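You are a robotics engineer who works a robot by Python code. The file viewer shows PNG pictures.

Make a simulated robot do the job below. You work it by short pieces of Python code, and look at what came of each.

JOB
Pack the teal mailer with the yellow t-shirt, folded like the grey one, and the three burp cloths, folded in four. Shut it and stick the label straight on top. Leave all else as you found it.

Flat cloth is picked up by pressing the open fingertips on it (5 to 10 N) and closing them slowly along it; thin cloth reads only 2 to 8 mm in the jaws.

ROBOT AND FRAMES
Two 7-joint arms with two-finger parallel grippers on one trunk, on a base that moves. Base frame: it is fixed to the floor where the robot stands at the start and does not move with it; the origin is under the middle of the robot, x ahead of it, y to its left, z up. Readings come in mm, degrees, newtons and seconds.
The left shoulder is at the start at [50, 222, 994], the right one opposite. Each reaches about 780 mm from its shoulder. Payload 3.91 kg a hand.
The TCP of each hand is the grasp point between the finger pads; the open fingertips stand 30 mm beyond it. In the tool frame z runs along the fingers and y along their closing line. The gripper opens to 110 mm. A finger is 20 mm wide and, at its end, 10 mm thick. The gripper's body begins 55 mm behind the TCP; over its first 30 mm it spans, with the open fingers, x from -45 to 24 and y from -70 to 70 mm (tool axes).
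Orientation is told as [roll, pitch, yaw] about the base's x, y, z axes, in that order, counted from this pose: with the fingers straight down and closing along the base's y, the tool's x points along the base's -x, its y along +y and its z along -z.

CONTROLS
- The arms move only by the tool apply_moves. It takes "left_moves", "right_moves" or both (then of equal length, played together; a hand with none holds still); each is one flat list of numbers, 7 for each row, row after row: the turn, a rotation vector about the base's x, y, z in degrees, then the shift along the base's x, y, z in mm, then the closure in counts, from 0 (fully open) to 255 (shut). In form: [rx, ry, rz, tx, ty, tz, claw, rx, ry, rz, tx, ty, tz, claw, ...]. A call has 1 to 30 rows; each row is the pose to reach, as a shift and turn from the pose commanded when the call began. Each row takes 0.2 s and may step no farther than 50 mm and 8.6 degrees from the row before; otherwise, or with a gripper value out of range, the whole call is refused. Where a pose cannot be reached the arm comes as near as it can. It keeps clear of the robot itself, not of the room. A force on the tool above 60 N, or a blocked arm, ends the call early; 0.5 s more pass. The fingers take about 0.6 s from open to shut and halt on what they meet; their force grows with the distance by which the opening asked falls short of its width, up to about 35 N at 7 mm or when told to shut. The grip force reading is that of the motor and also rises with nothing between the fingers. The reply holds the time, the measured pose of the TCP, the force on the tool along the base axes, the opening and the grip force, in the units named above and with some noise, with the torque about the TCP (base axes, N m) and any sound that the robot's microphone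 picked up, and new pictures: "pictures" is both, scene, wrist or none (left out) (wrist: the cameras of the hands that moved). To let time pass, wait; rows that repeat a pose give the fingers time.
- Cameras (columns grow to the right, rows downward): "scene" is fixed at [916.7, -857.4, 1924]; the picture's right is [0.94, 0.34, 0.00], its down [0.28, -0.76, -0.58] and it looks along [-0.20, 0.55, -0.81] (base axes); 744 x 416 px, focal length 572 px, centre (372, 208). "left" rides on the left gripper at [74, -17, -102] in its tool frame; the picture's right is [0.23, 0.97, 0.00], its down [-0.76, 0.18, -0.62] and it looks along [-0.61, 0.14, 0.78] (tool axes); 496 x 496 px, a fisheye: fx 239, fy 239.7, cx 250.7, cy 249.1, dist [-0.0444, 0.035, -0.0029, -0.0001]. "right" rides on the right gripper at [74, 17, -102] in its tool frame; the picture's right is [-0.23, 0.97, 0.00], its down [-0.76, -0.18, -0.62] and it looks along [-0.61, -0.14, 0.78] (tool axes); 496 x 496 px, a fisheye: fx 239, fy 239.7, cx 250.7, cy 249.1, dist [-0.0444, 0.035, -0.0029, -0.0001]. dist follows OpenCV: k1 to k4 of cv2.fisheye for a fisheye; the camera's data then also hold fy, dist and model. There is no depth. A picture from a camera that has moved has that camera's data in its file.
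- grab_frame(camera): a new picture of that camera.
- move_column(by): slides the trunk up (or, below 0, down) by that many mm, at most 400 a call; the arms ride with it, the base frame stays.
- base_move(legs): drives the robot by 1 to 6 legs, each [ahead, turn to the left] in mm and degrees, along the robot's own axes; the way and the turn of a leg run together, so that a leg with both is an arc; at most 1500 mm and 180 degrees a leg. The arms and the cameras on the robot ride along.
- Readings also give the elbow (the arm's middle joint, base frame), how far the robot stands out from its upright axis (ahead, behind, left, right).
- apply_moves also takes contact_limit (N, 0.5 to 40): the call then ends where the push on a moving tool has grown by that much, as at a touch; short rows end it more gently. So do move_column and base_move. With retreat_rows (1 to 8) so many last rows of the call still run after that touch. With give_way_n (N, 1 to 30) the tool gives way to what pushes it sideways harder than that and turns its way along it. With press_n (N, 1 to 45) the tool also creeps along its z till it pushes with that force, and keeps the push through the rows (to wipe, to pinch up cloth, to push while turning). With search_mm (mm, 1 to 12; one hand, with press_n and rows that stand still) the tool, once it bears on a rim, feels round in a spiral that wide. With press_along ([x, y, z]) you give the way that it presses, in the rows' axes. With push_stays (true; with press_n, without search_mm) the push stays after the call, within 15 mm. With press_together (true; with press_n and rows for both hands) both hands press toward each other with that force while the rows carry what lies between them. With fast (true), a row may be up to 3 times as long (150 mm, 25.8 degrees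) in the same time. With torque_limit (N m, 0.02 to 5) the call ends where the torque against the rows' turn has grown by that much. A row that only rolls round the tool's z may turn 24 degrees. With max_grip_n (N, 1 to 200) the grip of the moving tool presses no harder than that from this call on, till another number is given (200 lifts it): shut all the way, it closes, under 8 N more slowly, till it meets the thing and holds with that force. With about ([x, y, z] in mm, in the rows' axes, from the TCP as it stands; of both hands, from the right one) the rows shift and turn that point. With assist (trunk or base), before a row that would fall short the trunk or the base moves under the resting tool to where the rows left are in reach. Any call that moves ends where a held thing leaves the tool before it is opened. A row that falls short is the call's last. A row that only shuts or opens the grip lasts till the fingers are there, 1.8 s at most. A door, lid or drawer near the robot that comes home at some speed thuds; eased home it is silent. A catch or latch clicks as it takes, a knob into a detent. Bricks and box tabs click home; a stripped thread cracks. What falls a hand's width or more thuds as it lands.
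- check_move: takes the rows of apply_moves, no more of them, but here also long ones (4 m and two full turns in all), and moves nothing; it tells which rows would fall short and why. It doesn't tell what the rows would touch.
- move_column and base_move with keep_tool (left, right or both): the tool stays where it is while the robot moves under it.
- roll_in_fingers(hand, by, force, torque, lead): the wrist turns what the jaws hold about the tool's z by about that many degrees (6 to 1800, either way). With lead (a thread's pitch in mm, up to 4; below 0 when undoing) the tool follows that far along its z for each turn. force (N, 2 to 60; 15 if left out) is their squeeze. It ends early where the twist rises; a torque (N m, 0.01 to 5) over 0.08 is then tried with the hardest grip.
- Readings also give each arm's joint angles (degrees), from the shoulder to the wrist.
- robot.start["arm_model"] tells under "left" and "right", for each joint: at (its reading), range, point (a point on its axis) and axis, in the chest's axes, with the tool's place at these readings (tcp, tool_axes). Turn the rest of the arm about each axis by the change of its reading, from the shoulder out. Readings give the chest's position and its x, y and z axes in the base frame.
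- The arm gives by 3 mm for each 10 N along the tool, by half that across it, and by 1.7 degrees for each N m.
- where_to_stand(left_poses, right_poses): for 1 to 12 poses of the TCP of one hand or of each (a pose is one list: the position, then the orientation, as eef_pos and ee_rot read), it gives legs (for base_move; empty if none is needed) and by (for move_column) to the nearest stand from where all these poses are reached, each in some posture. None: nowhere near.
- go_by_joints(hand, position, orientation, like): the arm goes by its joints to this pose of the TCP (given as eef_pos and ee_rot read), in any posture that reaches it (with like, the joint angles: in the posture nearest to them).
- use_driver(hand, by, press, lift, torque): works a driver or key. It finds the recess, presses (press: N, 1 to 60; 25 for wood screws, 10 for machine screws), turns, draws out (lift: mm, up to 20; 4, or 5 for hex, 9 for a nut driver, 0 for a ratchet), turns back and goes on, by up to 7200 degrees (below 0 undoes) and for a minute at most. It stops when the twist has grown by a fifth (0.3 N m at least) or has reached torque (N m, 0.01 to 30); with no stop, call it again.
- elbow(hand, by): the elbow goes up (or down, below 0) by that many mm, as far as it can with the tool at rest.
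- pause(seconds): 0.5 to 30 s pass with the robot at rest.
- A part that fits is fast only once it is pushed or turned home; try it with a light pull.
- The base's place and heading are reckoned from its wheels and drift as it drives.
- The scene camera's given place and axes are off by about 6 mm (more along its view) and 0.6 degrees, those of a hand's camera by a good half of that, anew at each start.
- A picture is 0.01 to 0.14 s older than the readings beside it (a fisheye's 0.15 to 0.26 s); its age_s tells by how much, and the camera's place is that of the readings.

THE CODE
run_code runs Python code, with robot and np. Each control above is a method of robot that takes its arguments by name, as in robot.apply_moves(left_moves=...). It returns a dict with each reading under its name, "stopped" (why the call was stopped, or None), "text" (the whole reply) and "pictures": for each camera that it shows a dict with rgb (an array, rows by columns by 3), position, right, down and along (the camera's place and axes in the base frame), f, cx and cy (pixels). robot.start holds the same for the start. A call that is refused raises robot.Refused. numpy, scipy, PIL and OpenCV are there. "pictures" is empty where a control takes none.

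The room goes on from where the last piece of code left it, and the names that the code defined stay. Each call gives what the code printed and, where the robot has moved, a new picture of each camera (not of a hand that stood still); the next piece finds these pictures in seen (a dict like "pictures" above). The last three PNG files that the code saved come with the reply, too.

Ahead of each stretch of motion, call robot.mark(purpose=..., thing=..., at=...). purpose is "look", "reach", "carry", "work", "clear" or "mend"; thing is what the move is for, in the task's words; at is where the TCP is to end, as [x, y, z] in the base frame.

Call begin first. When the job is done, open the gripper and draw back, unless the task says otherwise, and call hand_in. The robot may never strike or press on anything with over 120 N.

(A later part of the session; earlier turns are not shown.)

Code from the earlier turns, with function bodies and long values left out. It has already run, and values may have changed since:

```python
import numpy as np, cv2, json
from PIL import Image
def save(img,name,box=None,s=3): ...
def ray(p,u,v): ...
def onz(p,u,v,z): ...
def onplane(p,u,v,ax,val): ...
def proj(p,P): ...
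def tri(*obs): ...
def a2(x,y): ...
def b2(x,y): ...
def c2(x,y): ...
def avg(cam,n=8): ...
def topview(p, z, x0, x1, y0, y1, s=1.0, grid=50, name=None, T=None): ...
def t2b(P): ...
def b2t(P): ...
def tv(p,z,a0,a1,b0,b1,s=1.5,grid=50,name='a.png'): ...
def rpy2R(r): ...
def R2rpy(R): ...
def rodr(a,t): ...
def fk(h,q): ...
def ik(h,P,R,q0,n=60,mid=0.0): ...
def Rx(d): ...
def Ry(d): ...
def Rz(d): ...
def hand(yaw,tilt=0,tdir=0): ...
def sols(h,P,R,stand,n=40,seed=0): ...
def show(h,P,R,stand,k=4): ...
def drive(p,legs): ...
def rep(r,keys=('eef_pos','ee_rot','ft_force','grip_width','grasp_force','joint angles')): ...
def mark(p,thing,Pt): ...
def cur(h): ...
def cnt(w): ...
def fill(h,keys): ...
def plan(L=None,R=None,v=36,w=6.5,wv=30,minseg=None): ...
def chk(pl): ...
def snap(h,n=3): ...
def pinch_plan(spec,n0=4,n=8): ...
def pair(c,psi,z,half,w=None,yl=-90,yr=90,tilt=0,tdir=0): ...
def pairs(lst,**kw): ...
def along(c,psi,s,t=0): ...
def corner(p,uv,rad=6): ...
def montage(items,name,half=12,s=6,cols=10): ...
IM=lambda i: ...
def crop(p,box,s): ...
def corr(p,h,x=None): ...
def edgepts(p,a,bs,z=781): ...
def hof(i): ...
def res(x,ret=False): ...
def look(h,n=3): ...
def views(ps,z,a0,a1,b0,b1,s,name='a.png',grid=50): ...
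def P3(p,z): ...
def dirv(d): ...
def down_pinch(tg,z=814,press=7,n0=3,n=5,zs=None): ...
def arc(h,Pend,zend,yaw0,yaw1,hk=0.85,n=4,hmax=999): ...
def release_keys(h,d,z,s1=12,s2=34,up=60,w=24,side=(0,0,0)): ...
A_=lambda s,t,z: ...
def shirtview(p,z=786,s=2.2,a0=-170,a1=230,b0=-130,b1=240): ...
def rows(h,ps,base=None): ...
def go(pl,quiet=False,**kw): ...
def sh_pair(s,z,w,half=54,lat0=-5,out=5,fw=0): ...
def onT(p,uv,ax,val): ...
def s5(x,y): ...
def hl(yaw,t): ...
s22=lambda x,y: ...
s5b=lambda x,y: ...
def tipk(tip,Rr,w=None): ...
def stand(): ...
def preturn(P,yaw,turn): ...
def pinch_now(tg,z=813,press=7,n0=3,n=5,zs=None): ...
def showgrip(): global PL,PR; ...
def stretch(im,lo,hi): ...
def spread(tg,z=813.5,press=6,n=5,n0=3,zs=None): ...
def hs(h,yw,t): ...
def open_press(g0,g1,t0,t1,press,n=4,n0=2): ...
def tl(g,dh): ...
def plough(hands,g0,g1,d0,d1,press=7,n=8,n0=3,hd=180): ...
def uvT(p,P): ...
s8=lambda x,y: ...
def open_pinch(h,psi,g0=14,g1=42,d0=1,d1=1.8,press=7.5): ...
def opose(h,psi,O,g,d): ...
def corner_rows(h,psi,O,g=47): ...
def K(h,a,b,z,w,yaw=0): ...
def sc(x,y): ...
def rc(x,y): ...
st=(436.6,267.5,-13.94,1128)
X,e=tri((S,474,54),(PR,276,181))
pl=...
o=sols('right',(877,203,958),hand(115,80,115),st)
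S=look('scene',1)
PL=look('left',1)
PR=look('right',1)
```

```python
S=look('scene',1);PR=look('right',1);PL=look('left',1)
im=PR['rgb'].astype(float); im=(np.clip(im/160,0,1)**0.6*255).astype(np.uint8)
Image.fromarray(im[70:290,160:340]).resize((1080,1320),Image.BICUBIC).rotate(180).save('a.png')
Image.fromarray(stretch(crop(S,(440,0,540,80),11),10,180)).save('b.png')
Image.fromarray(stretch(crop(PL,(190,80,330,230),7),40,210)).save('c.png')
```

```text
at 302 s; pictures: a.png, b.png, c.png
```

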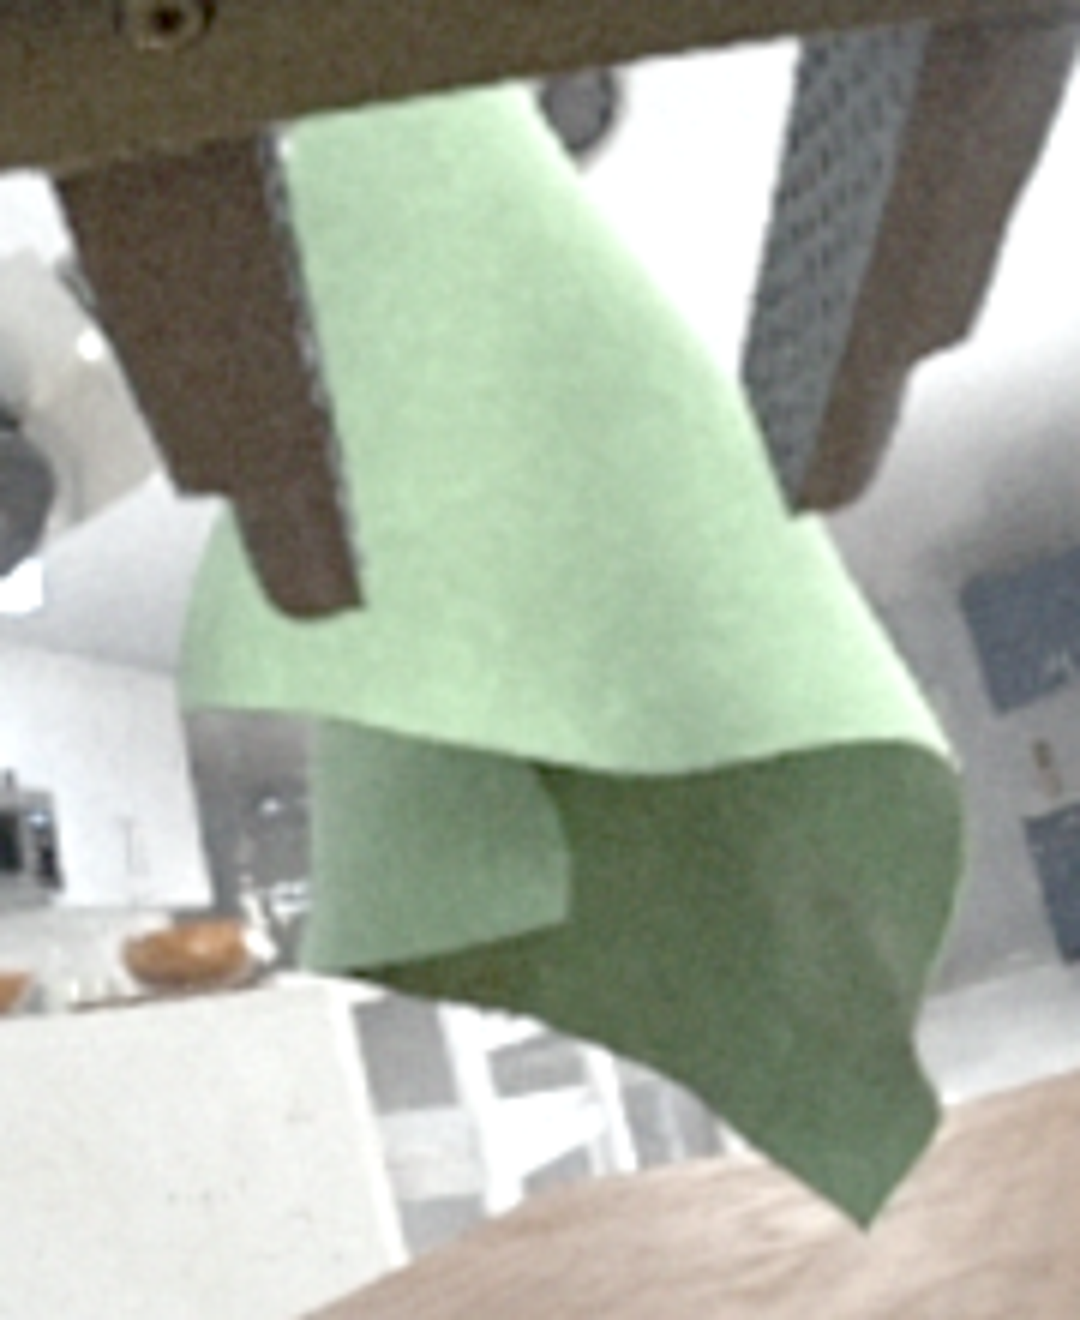

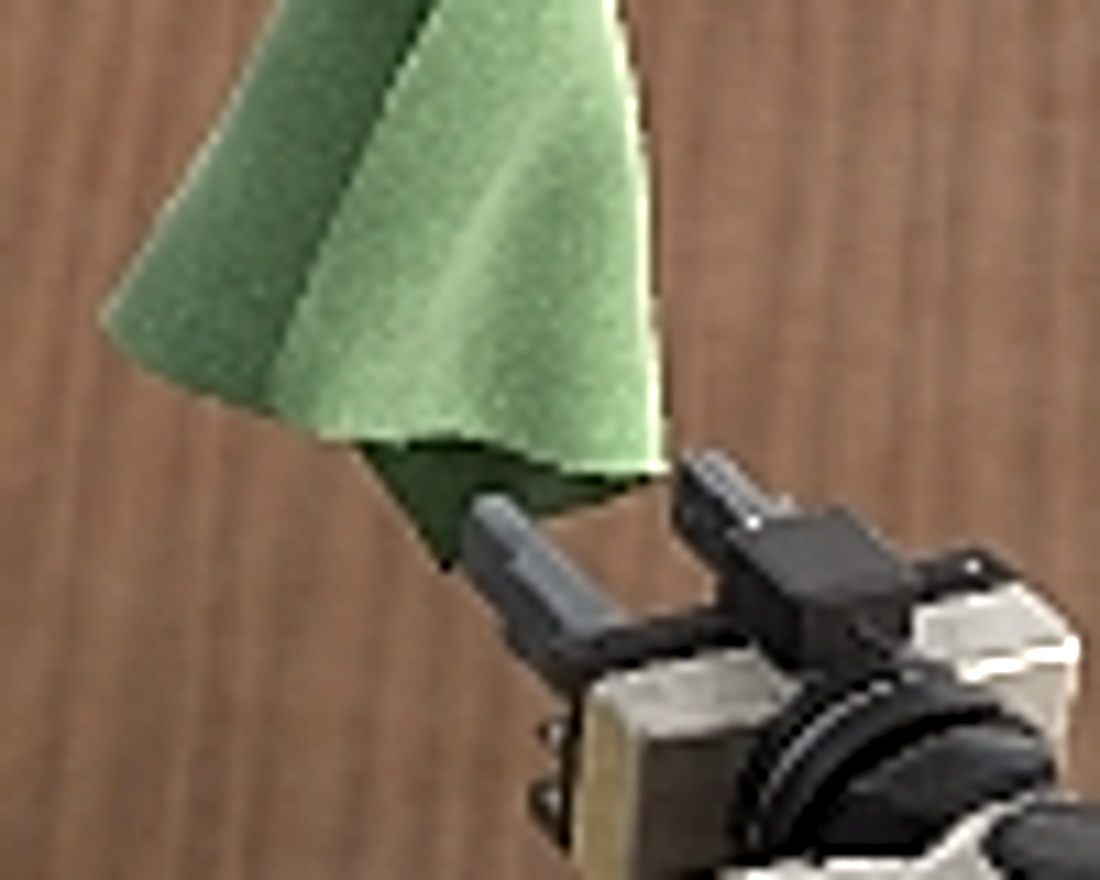

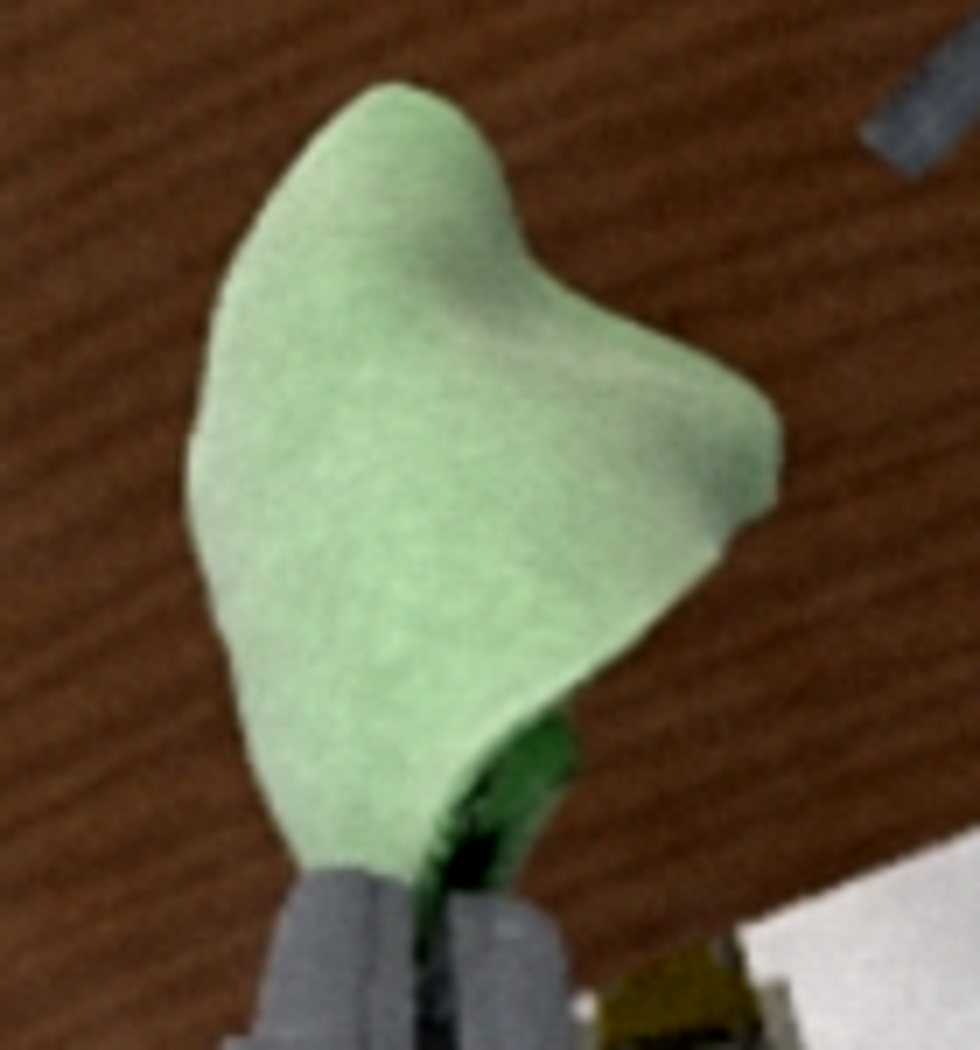

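```python
SS=[];RS=[];LS=[]
for i in range(4):
    RS.append(look('right',1));SS.append(look('scene',1));LS.append(look('left',1))
Image.fromarray(np.hstack([stretch(crop(s,(440,0,510,60),7),10,180) for s in SS])).save('a.png')
Image.fromarray(np.hstack([(np.clip(crop(s,(170,70,335,230),3)/160,0,1)**0.6*255).astype(np.uint8) for s in RS])).save('b.png')
Image.fromarray(np.hstack([stretch(crop(s,(205,80,325,220),4),40,210) for s in LS])).save('c.png')
```

```text
at 302 s; pictures: a.png, b.png, c.png
```

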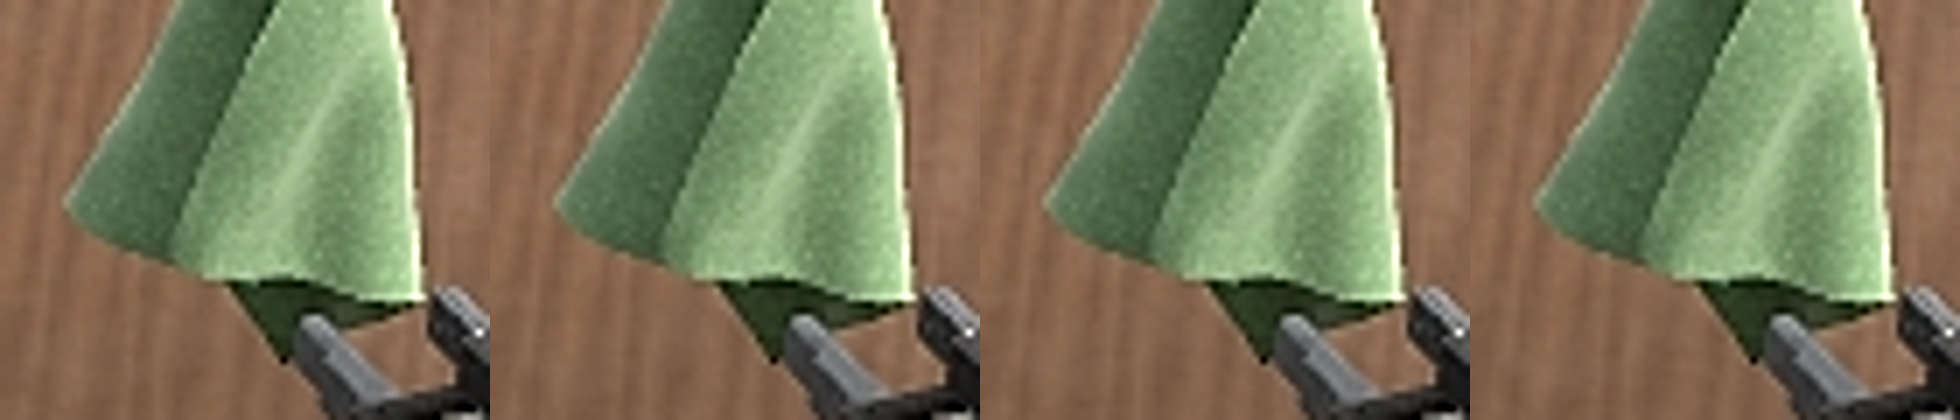

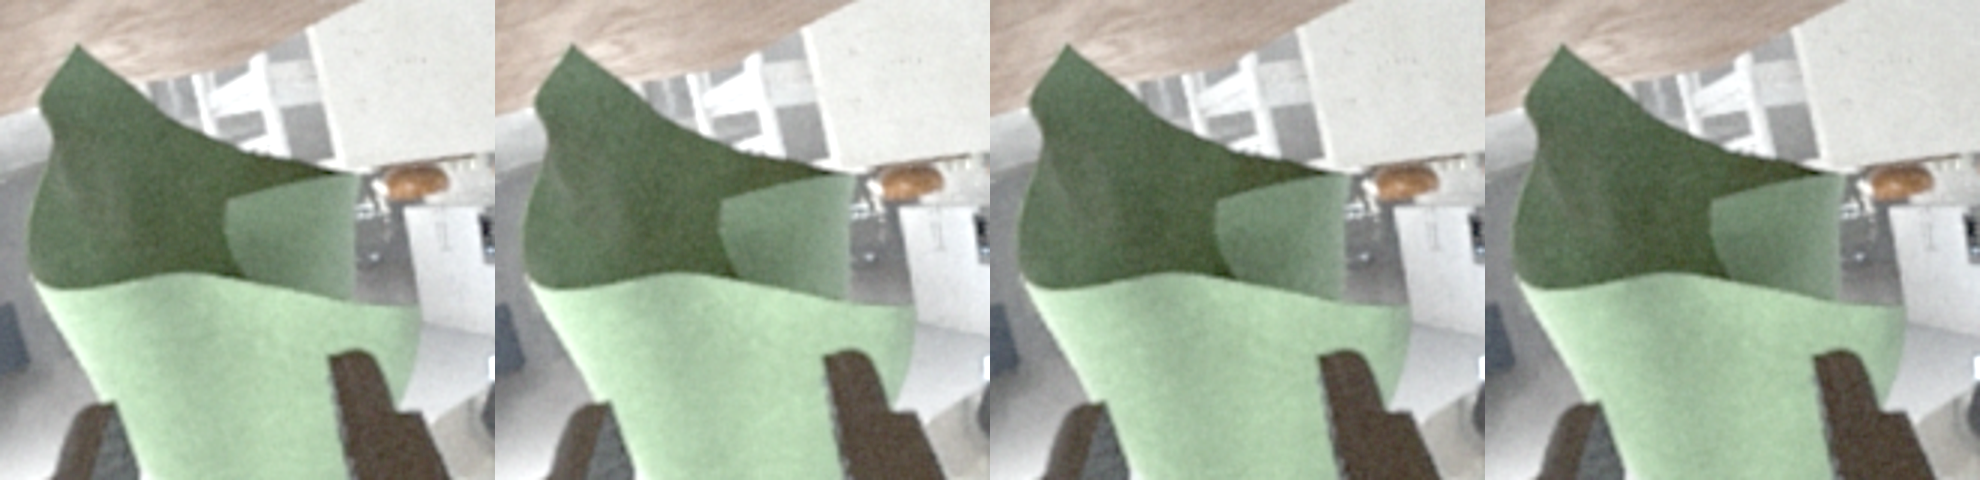

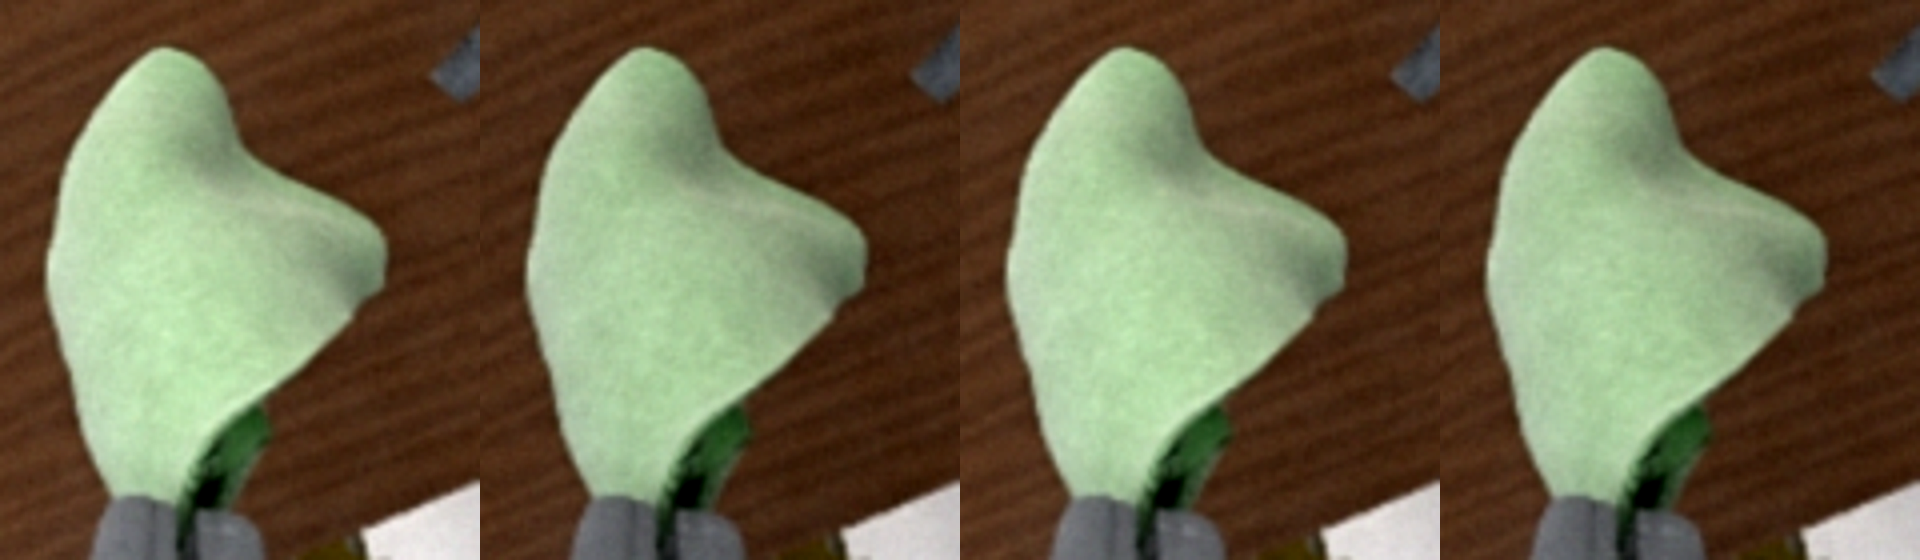

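```python
S,PR,PL=SS[-1],RS[-1],LS[-1]
for n,obs in [('B',[(S,464.3,36.9),(PR,310,172.7),(PL,301,150)]),('B2',[(S,464.3,36.9),(PR,310,172.7)]),('B3',[(PR,310,172.7),(PL,301,150)]),('D',[(S,480.4,51.7),(PR,196,85)]),('Cfold',[(S,449.3,29.3),(PR,289.3,128.3)]),('lobe',[(S,500.3,42.6),(PR,180.7,162.7),(PL,246,92)]),('valley',[(PR,232,161),(PL,266,118)]),('mid',[(PR,285,170),(PL,292,132)])]:
    X,e=tri(*obs);print(n,b2t(X).round(),e)
for b in (290,300,310,320,330): print(b,onT(PR,(246,136.7),1,b))
print(onT(S,(479,1),1,290),onT(S,(479,1),1,300))
```

```text
B [788. 264. 951.] [3.0, 0.8, 2.9]
B2 [790. 260. 951.] [0.1, 0.1]
B3 [786. 265. 952.] [0.5, 0.5]
D [849. 347. 838.] [0.2, 0.2]
Cfold [751. 344. 910.] [0.5, 0.5]
lobe [890. 293. 917.] [1.8, 0.5, 2.2]
valley [845. 288. 928.] [3.0, 3.0]
mid [812. 265. 944.] [0.1, 0.1]
290 [829.9 290.  909.5]
300 [826.  300.  909.7]
310 [822.1 310.  909.9]
320 [818.2 320.  910. ]
330 [814.2 330.  910.2]
[ 814.5  290.  1042.2] [ 815.3  300.  1035.6]
at 302 s; pictures: none, as the robot has not moved
```

```python
pl=plan(L=[((822,326,1168),hand(-197),0),((822,326,1168),hand(-172),0)],
        R=[((838,186,975),hand(85,78,85),44),((801,193,988),hand(55,76,55),44)],v=20,w=5.5)
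c=chk(pl)
if c.get('every row is in reach') is not None:
    mark('reach','green burp cloth',(801,193,988))
    r=go(pl)
def three():
    global S,PL,PR
    PR=look('right',1);S=look('scene',1);PL=look('left',1)
    Image.fromarray(np.hstack([stretch(crop(S,(445,0,525,80),8),10,180),(np.clip(crop(PR,(170,90,330,250),4)/160,0,1)**0.6*255).astype(np.uint8),stretch(crop(PL,(190,50,350,210),4),40,210)])).save('a.png')
three()
```

```text
check 12 rows: every row is in reach
t 305.0 stopped None base [368.7, 355.3, -1.5] chest [370.8, 354.4, 1124.8]
   left T [ 822.1  326.4 1168.2] F [0.4 3.7 0. ] w 1.7 g 34.8 q [ 132.   40.  -96.  104.  126. -103.  -92.] el [ 760.  597. 1283.]
   right T [801.3 192.6 988.3] F [-3.6  0.1  2.2] w 44.2 g 0.1 q [ 46.  46. -64. 131.  51. -27.  12.] el [ 542. -197.  978.]
   > left joints allow a turn about the tool's z of: [80.0, -290.0] | right joints allow a turn about the tool's z of: [200.0, -320.0] | stops so far: 1
at 307 s; pictures: scene, right, left, a.png
```

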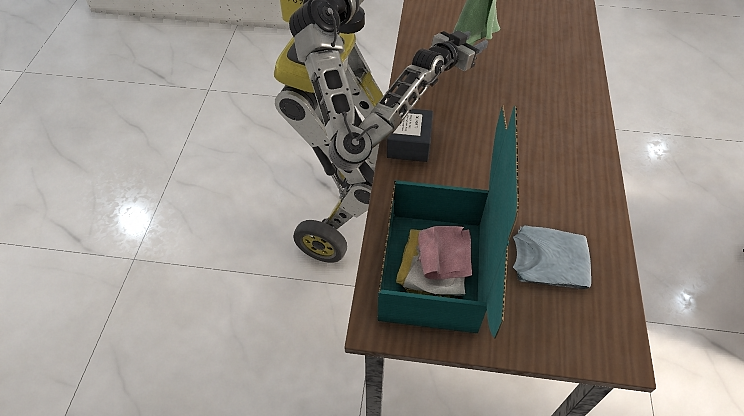

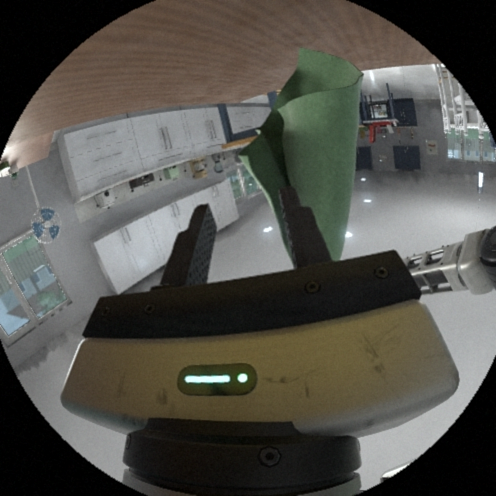

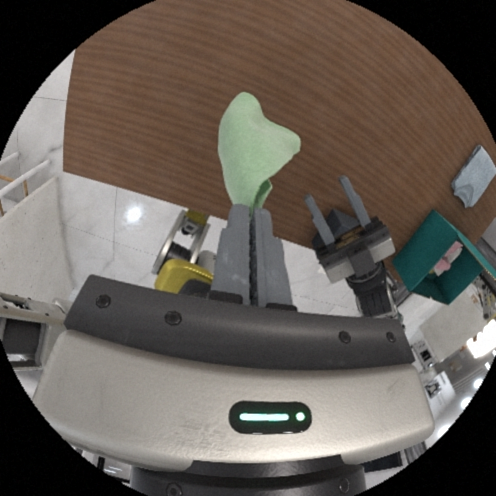

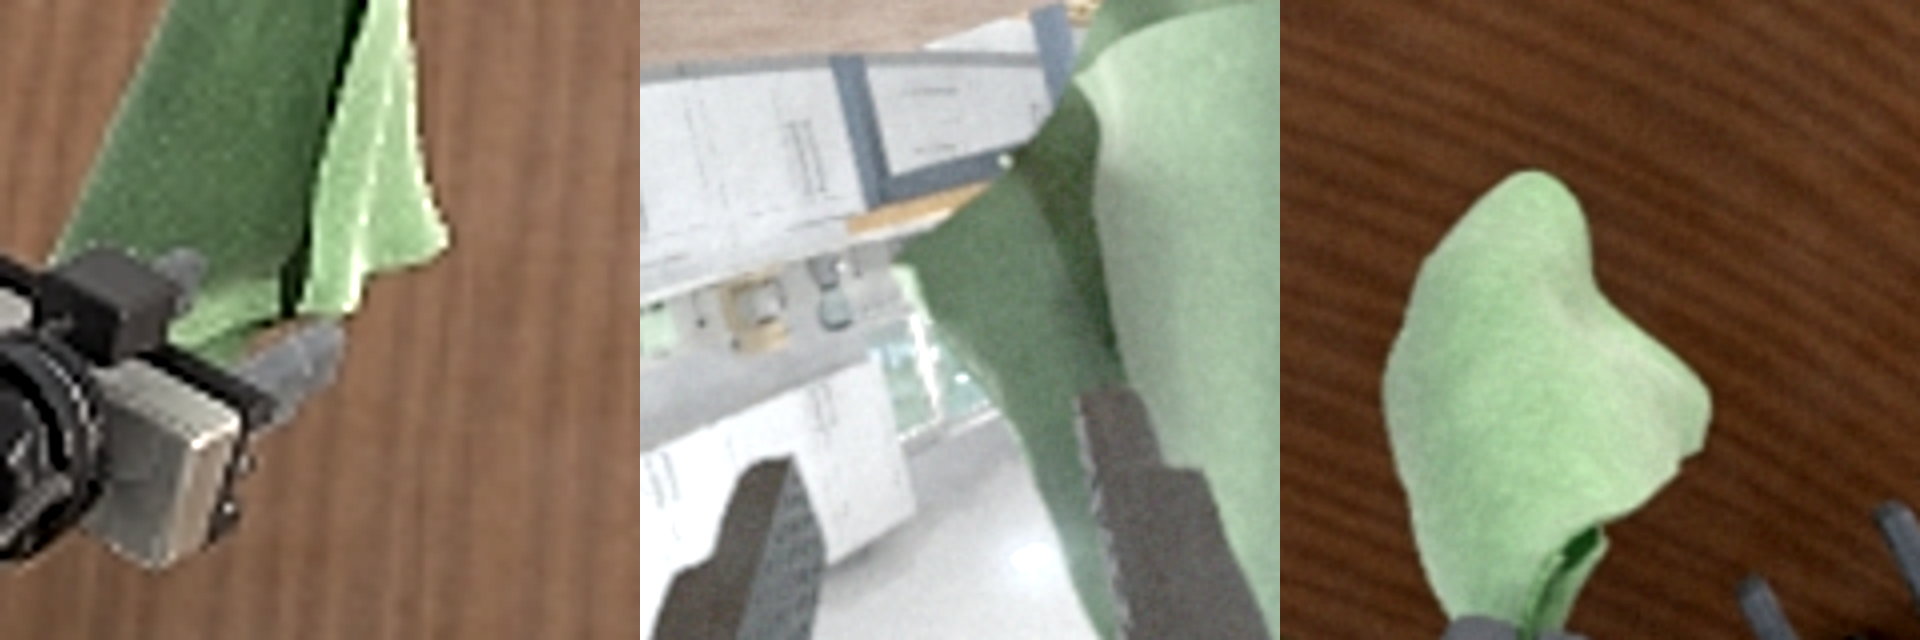

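```python
three()
for P in [(848,259.5,951),(862,277,944)]:
    print(np.round(uvT(S,P),1),np.round(uvT(PR,P),1),np.round(uvT(PL,P),1))
```

```text
[486.1  38.7] [242.5 157.1] [301.8 147.3]
[491.   37.2] [241.3 149. ] [293.6 132.2]
at 307 s; pictures: a.png
```

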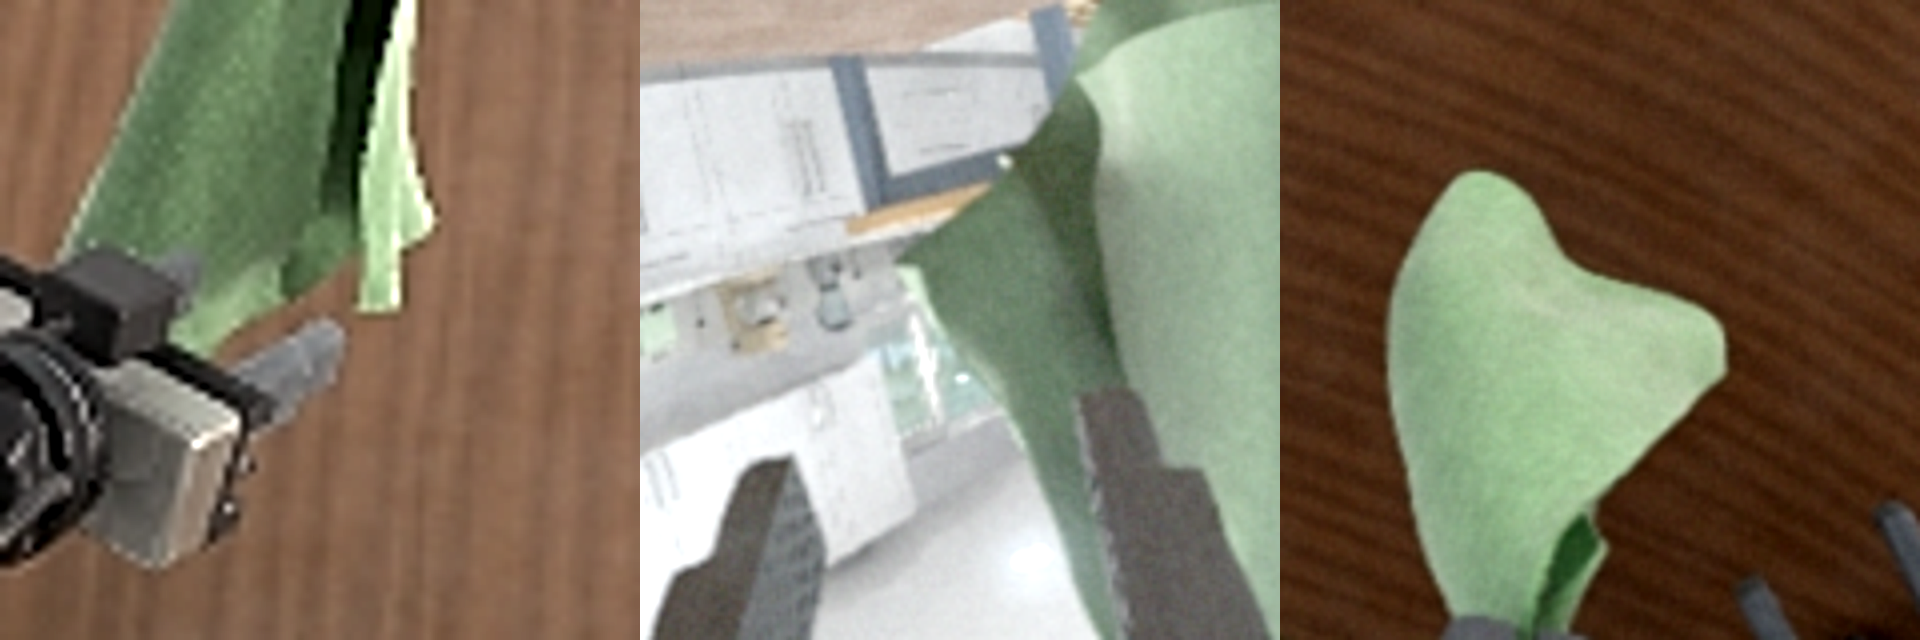

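```python
Rg=hand(60,76,60)
mark('reach','green burp cloth',tipk((862,291,966),Rg)[0])
pl=plan(R=[tipk((841,254,972),hand(58,76,58),44),tipk((862,291,966),Rg,42)],v=22)
pl['right']+=[(pl['right'][-1][0],Rg,w) for w in(26,10,0,0)]
r=go(pl)
three()
```

```text
t 309.6 stopped None base [368.7, 355.3, -1.5] chest [370.7, 354.4, 1124.8]
   left T [ 822.1  326.3 1168.1] F [-0.2  3.2 -0.4] w 1.7 g 35.3 q [ 132.   40.  -96.  104.  126. -103.  -92.] el [ 760.  597. 1283.]
   right T [847.4 265.6 972.8] F [-3.1  0.9  1.5] w 2.0 g 34.7 q [ 52.  29. -70. 116.  53. -28.   7.] el [ 612. -138.  963.]
   > right joints allow a turn about the tool's z of: [200.0, -340.0] | stops so far: 1
at 310 s; pictures: scene, right, a.png
```

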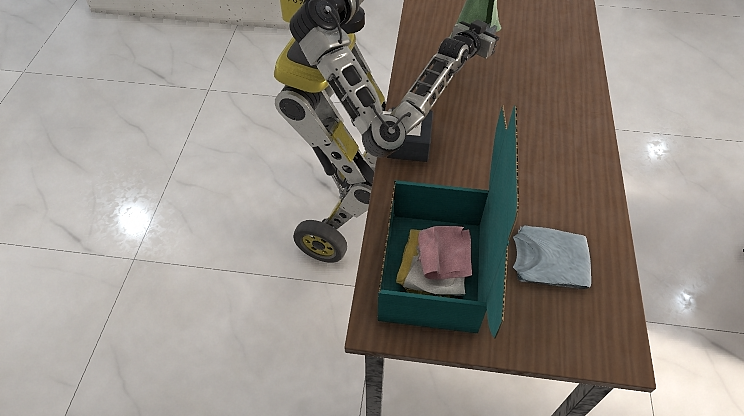

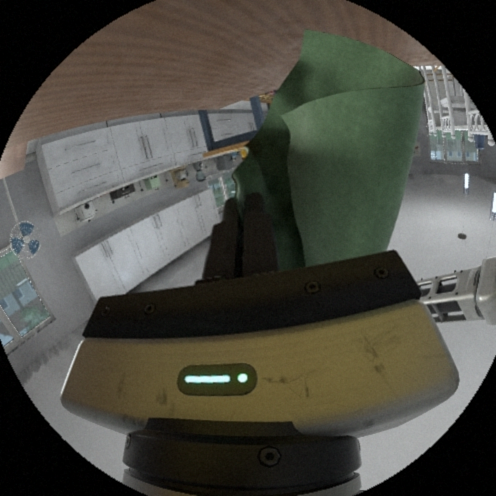

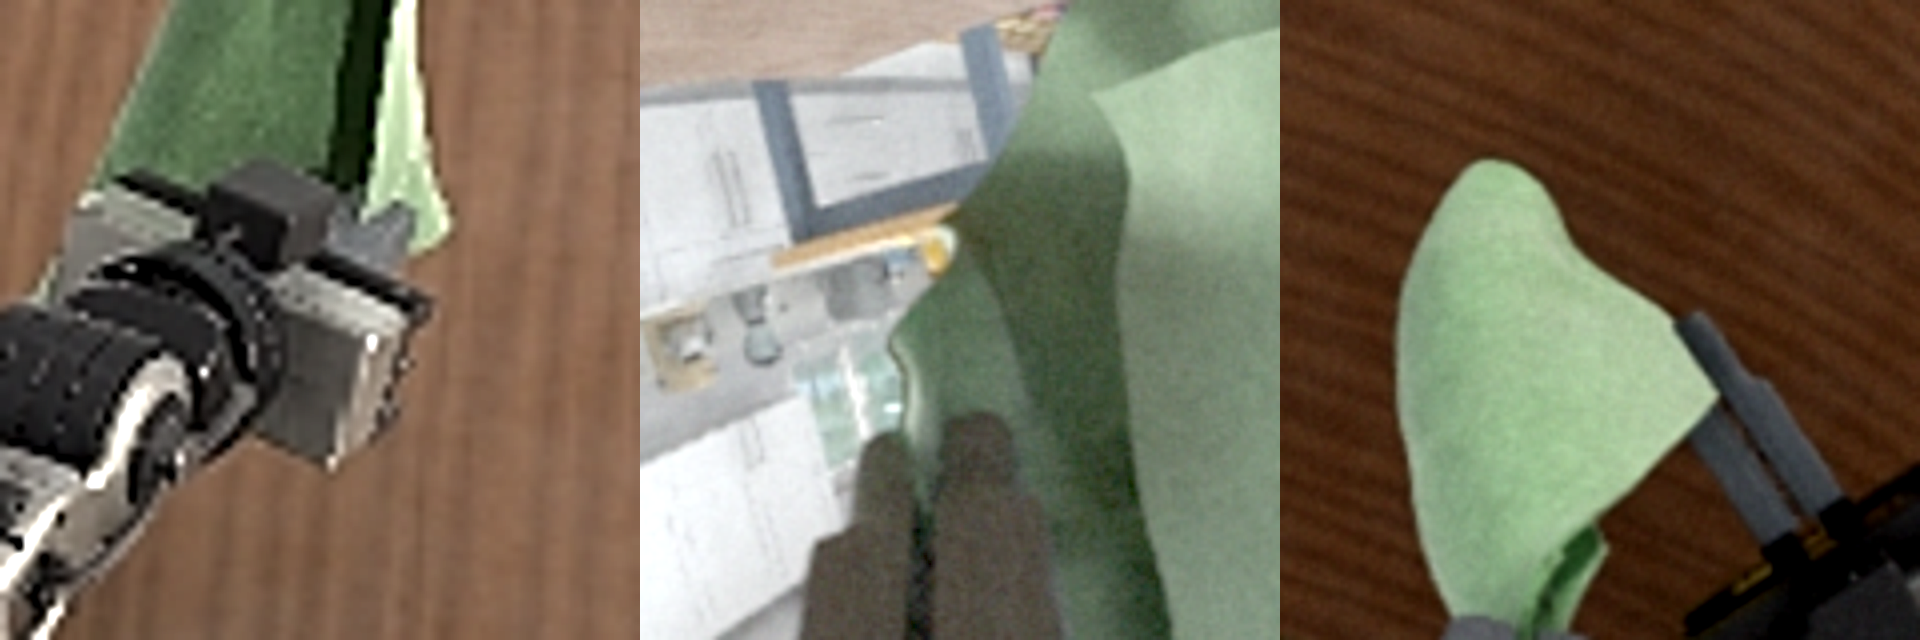

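```python
Lk=[((815,332,1150),hand(-187),0),((800,345,1105),hand(-212),0),((786,352,1064),hand(-232),0)]
Rk=[tipk((845,252,978),hand(66,66,66),0),tipk((812,203,1005),hand(80,44,80),0),tipk((786,186,1032),hand(90,25,90),0)]
pl=plan(L=Lk,R=Rk,v=22,w=6)
print([round(np.linalg.norm((l[0]+30*l[1][:,2])-(r_[0]+30*r_[1][:,2]))) for l,r_ in zip(pl['left'],pl['right'])])
c=chk(pl)
```

```text
[177, 171, 166, 162, 160, 159, 159, 159, 159, 161, 164, 166]
check 12 rows: every row is in reach
at 310 s; pictures: scene
```

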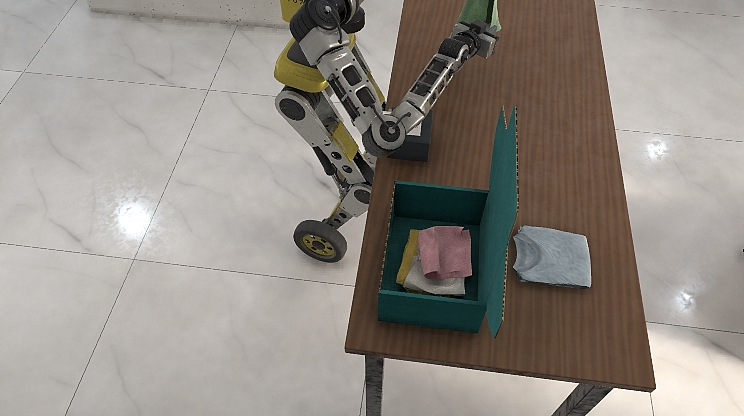

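```python
mark('work','green burp cloth',Rk[-1][0])
r=go(pl)
PR=look('right',1);S=look('scene',1);PL=look('left',1)
Image.fromarray(stretch(crop(S,(420,0,540,110),8),10,180)).save('a.png')
Image.fromarray(np.hstack([(np.clip(crop(PR,(140,60,360,280),4)/160,0,1)**0.7*255).astype(np.uint8),stretch(crop(PL,(160,0,380,220),4),40,210)])).save('b.png')
```

```text
t 313.2 stopped None base [368.7, 355.3, -1.5] chest [370.7, 354.4, 1124.0]
   left T [ 786.1  352.1 1064.2] F [0.3 2.6 0.5] w 1.7 g 35.4 q [ 118.   51.  -92.  126.  116.  -95. -142.] el [ 769.  638. 1218.]
   right T [ 786.2  173.8 1059.6] F [-2.3 -0.4  0.9] w 2.0 g 35.3 q [ 95.  30. -74. 109. 110. -82. -22.] el [ 659. -154. 1151.]
   > left joints allow a turn about the tool's z of: [30.0, -340.0] | right joints allow a turn about the tool's z of: [230.0, -150.0] | stops so far: 1
at 315 s; pictures: scene, right, left, a.png, b.png
```

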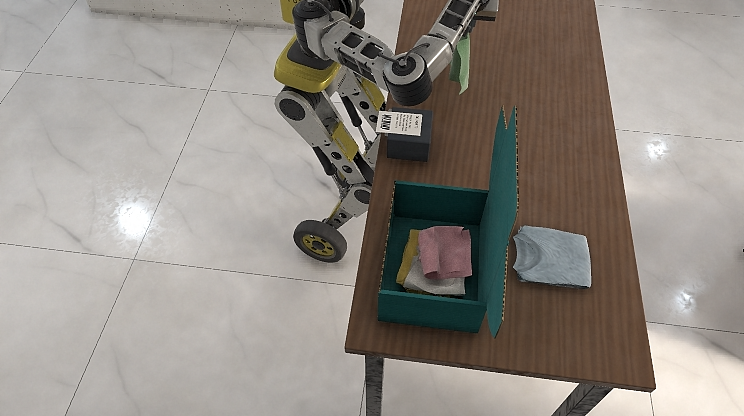

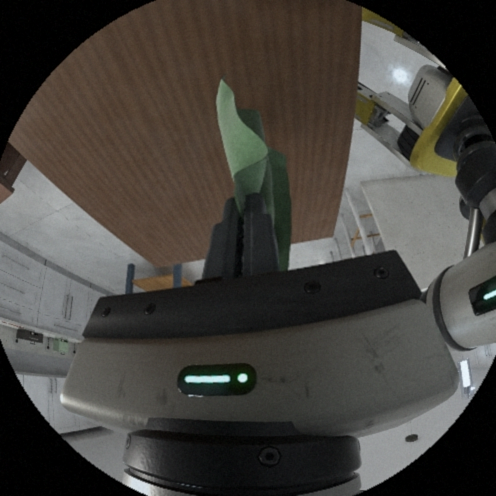

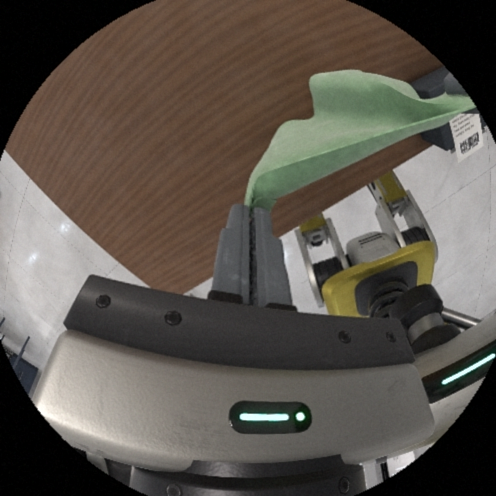

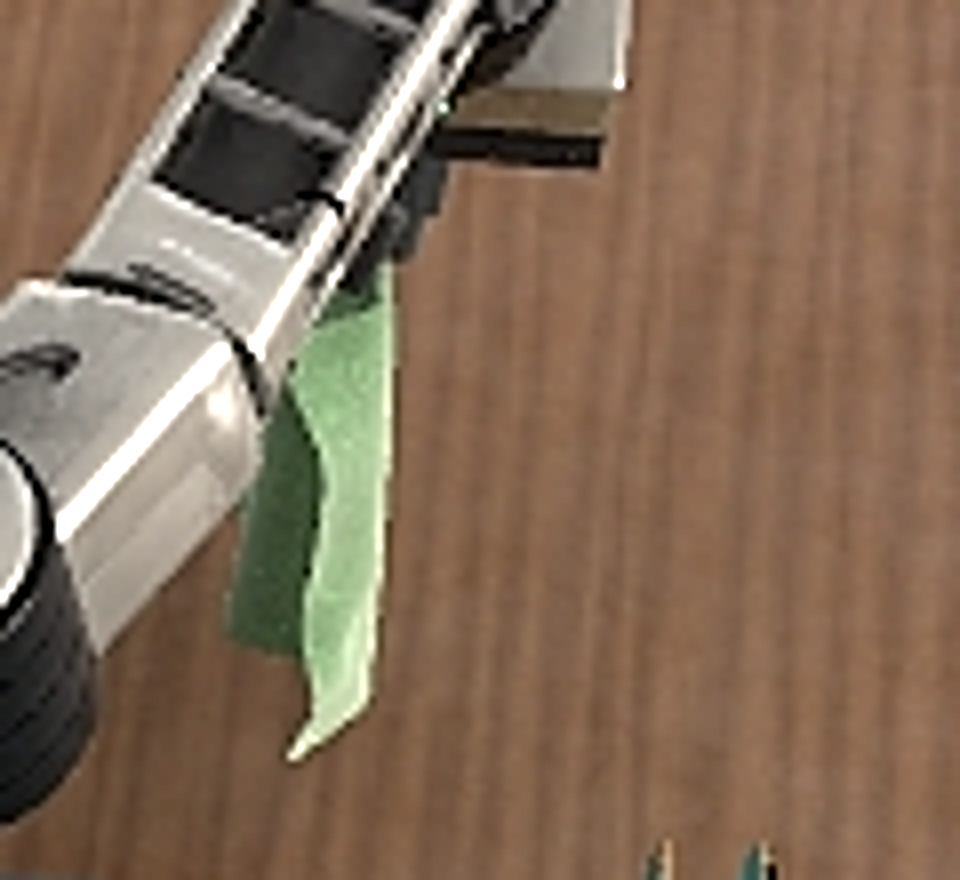

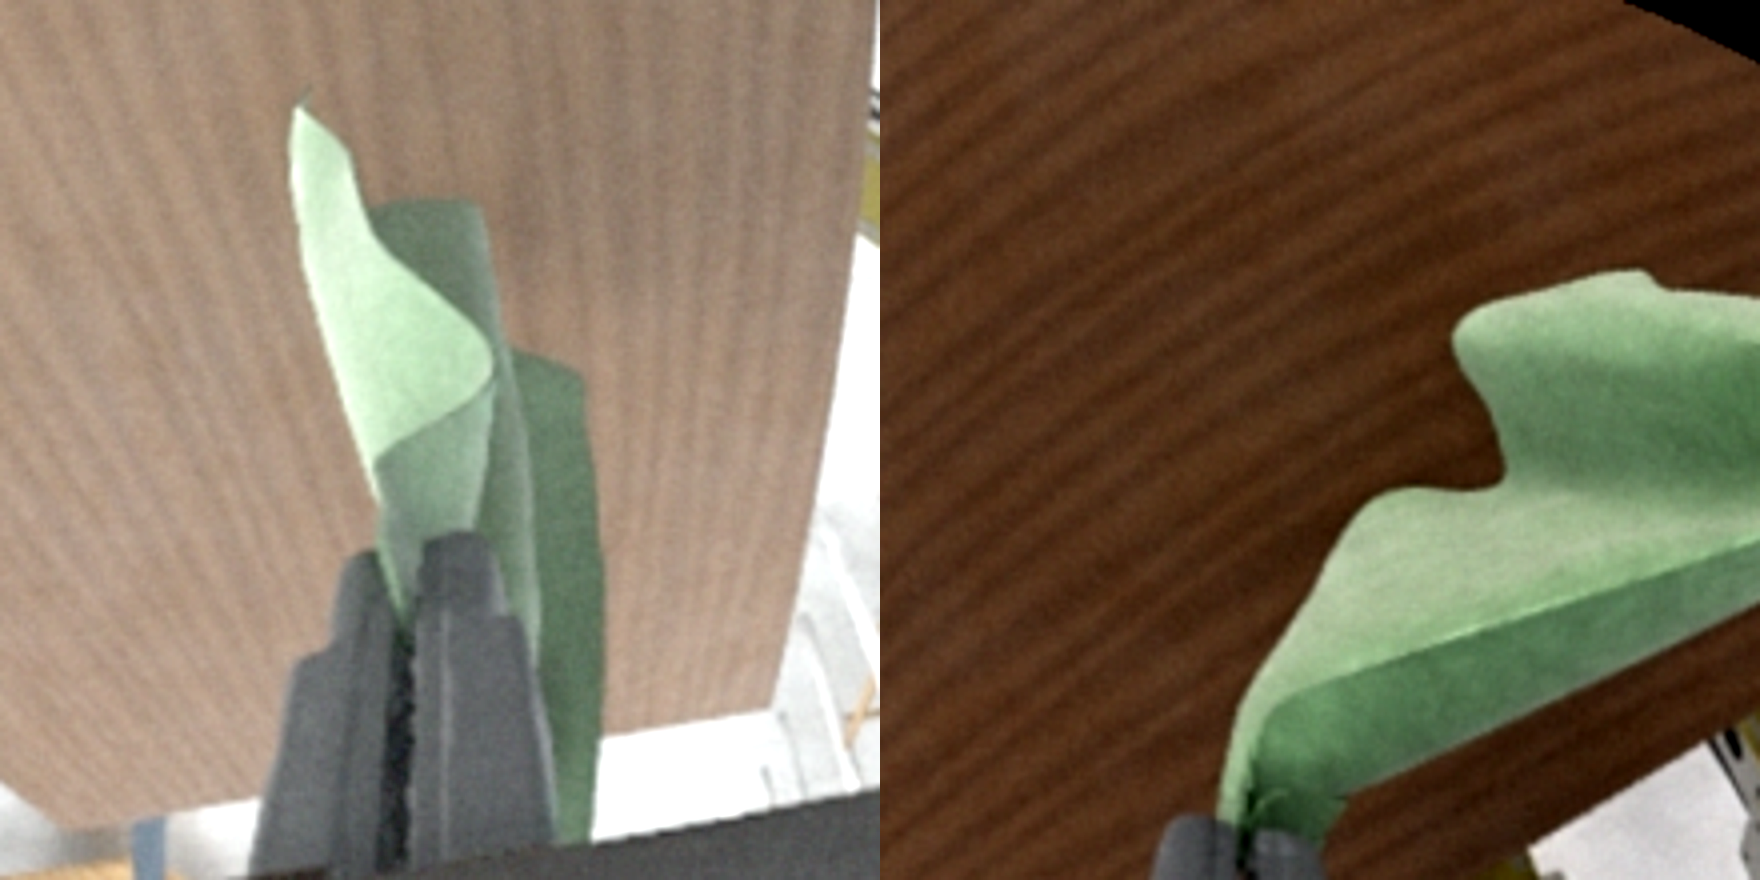

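```python
ks=[(808,1004,269,hand(90,16,85)),(850,956,261,hand(90,12,70)),(905,897,253,hand(90,12,40)),(965,842,250,hand(90,16,20)),(1012,812,250,hand(90,20,15)),(1036,802,250,hand(90,22,15))]
pl=plan(L=[tipk((a,b+85,z),hand(-232),0) for a,z,b,_ in ks],R=[tipk((a,b-85,z),Rr,0) for a,z,b,Rr in ks],v=30)
c=chk(pl)
if c.get('every row is in reach') is not None:
    mark('work','green burp cloth',(1036,335,832))
    r=go(pl)
PR=look('right',2);S=look('scene',2);PL=look('left',2)
views([S,PL,PR],783,760,1090,100,420,2,'a.png',20)
```

```text
check 13 rows: left hand would fall short: row 11, 12, 13 (row 11: joint 7 at its end (1 is at the shoulder); short by 20.0 mm and 0.0 degrees; another posture of the arm reaches the last pose; with assist the robot looks for a place from which the rows are in reach)
at 317 s; pictures: scene, a.png
```

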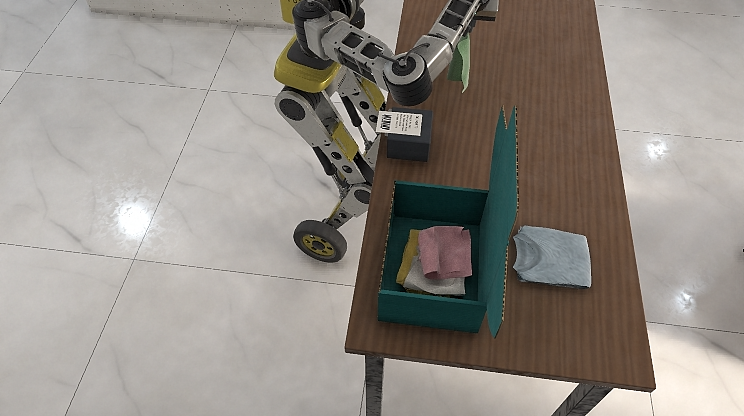

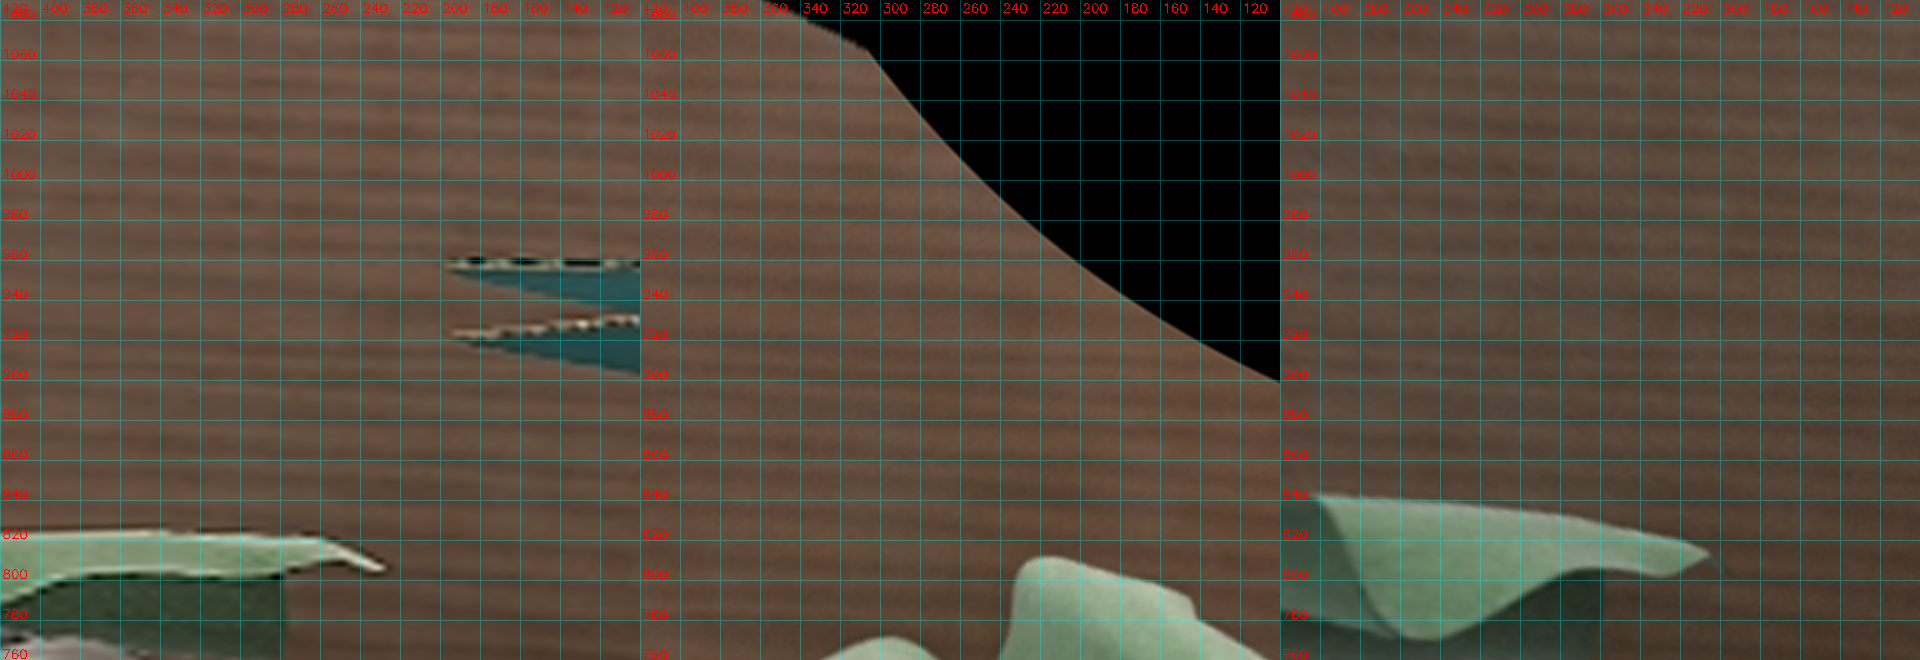

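```python
yw=[-232,-232,-229,-218,-207,-202]
pl=plan(L=[tipk((a,b+85,z),hand(y),0) for (a,z,b,_),y in zip(ks,yw)],R=[tipk((a,b-85,z),Rr,0) for a,z,b,Rr in ks],v=30)
c=chk(pl)
if c.get('every row is in reach') is not None:
    mark('work','green burp cloth',(1036,335,832))
    r=go(pl)
    PR=look('right',2);S=look('scene',2);PL=look('left',2)
    views([S,PL,PR],783,760,1090,100,420,2,'a.png',20)
```

```text
check 13 rows: every row is in reach
t 320.2 stopped None base [368.7, 355.3, -1.5] chest [370.6, 354.4, 1124.4]
   left T [1035.   334.9  831.6] F [-0.2  3.1  0.8] w 1.7 g 35.6 q [  86.   28. -104.   62.   95.  -74. -155.] el [ 833.  525. 1100.]
   right T [1024.6  161.6  830.1] F [-3.6  0.1  1.5] w 2.0 g 34.6 q [ 79.  -0. -96.  50.  75. -59. -49.] el [ 720.  -12. 1065.]
   > left joints allow a turn about the tool's z of: [10.0, -330.0] | right joints allow a turn about the tool's z of: [230.0, -120.0] | stops so far: 1
at 320 s; pictures: scene, right, left, a.png
```

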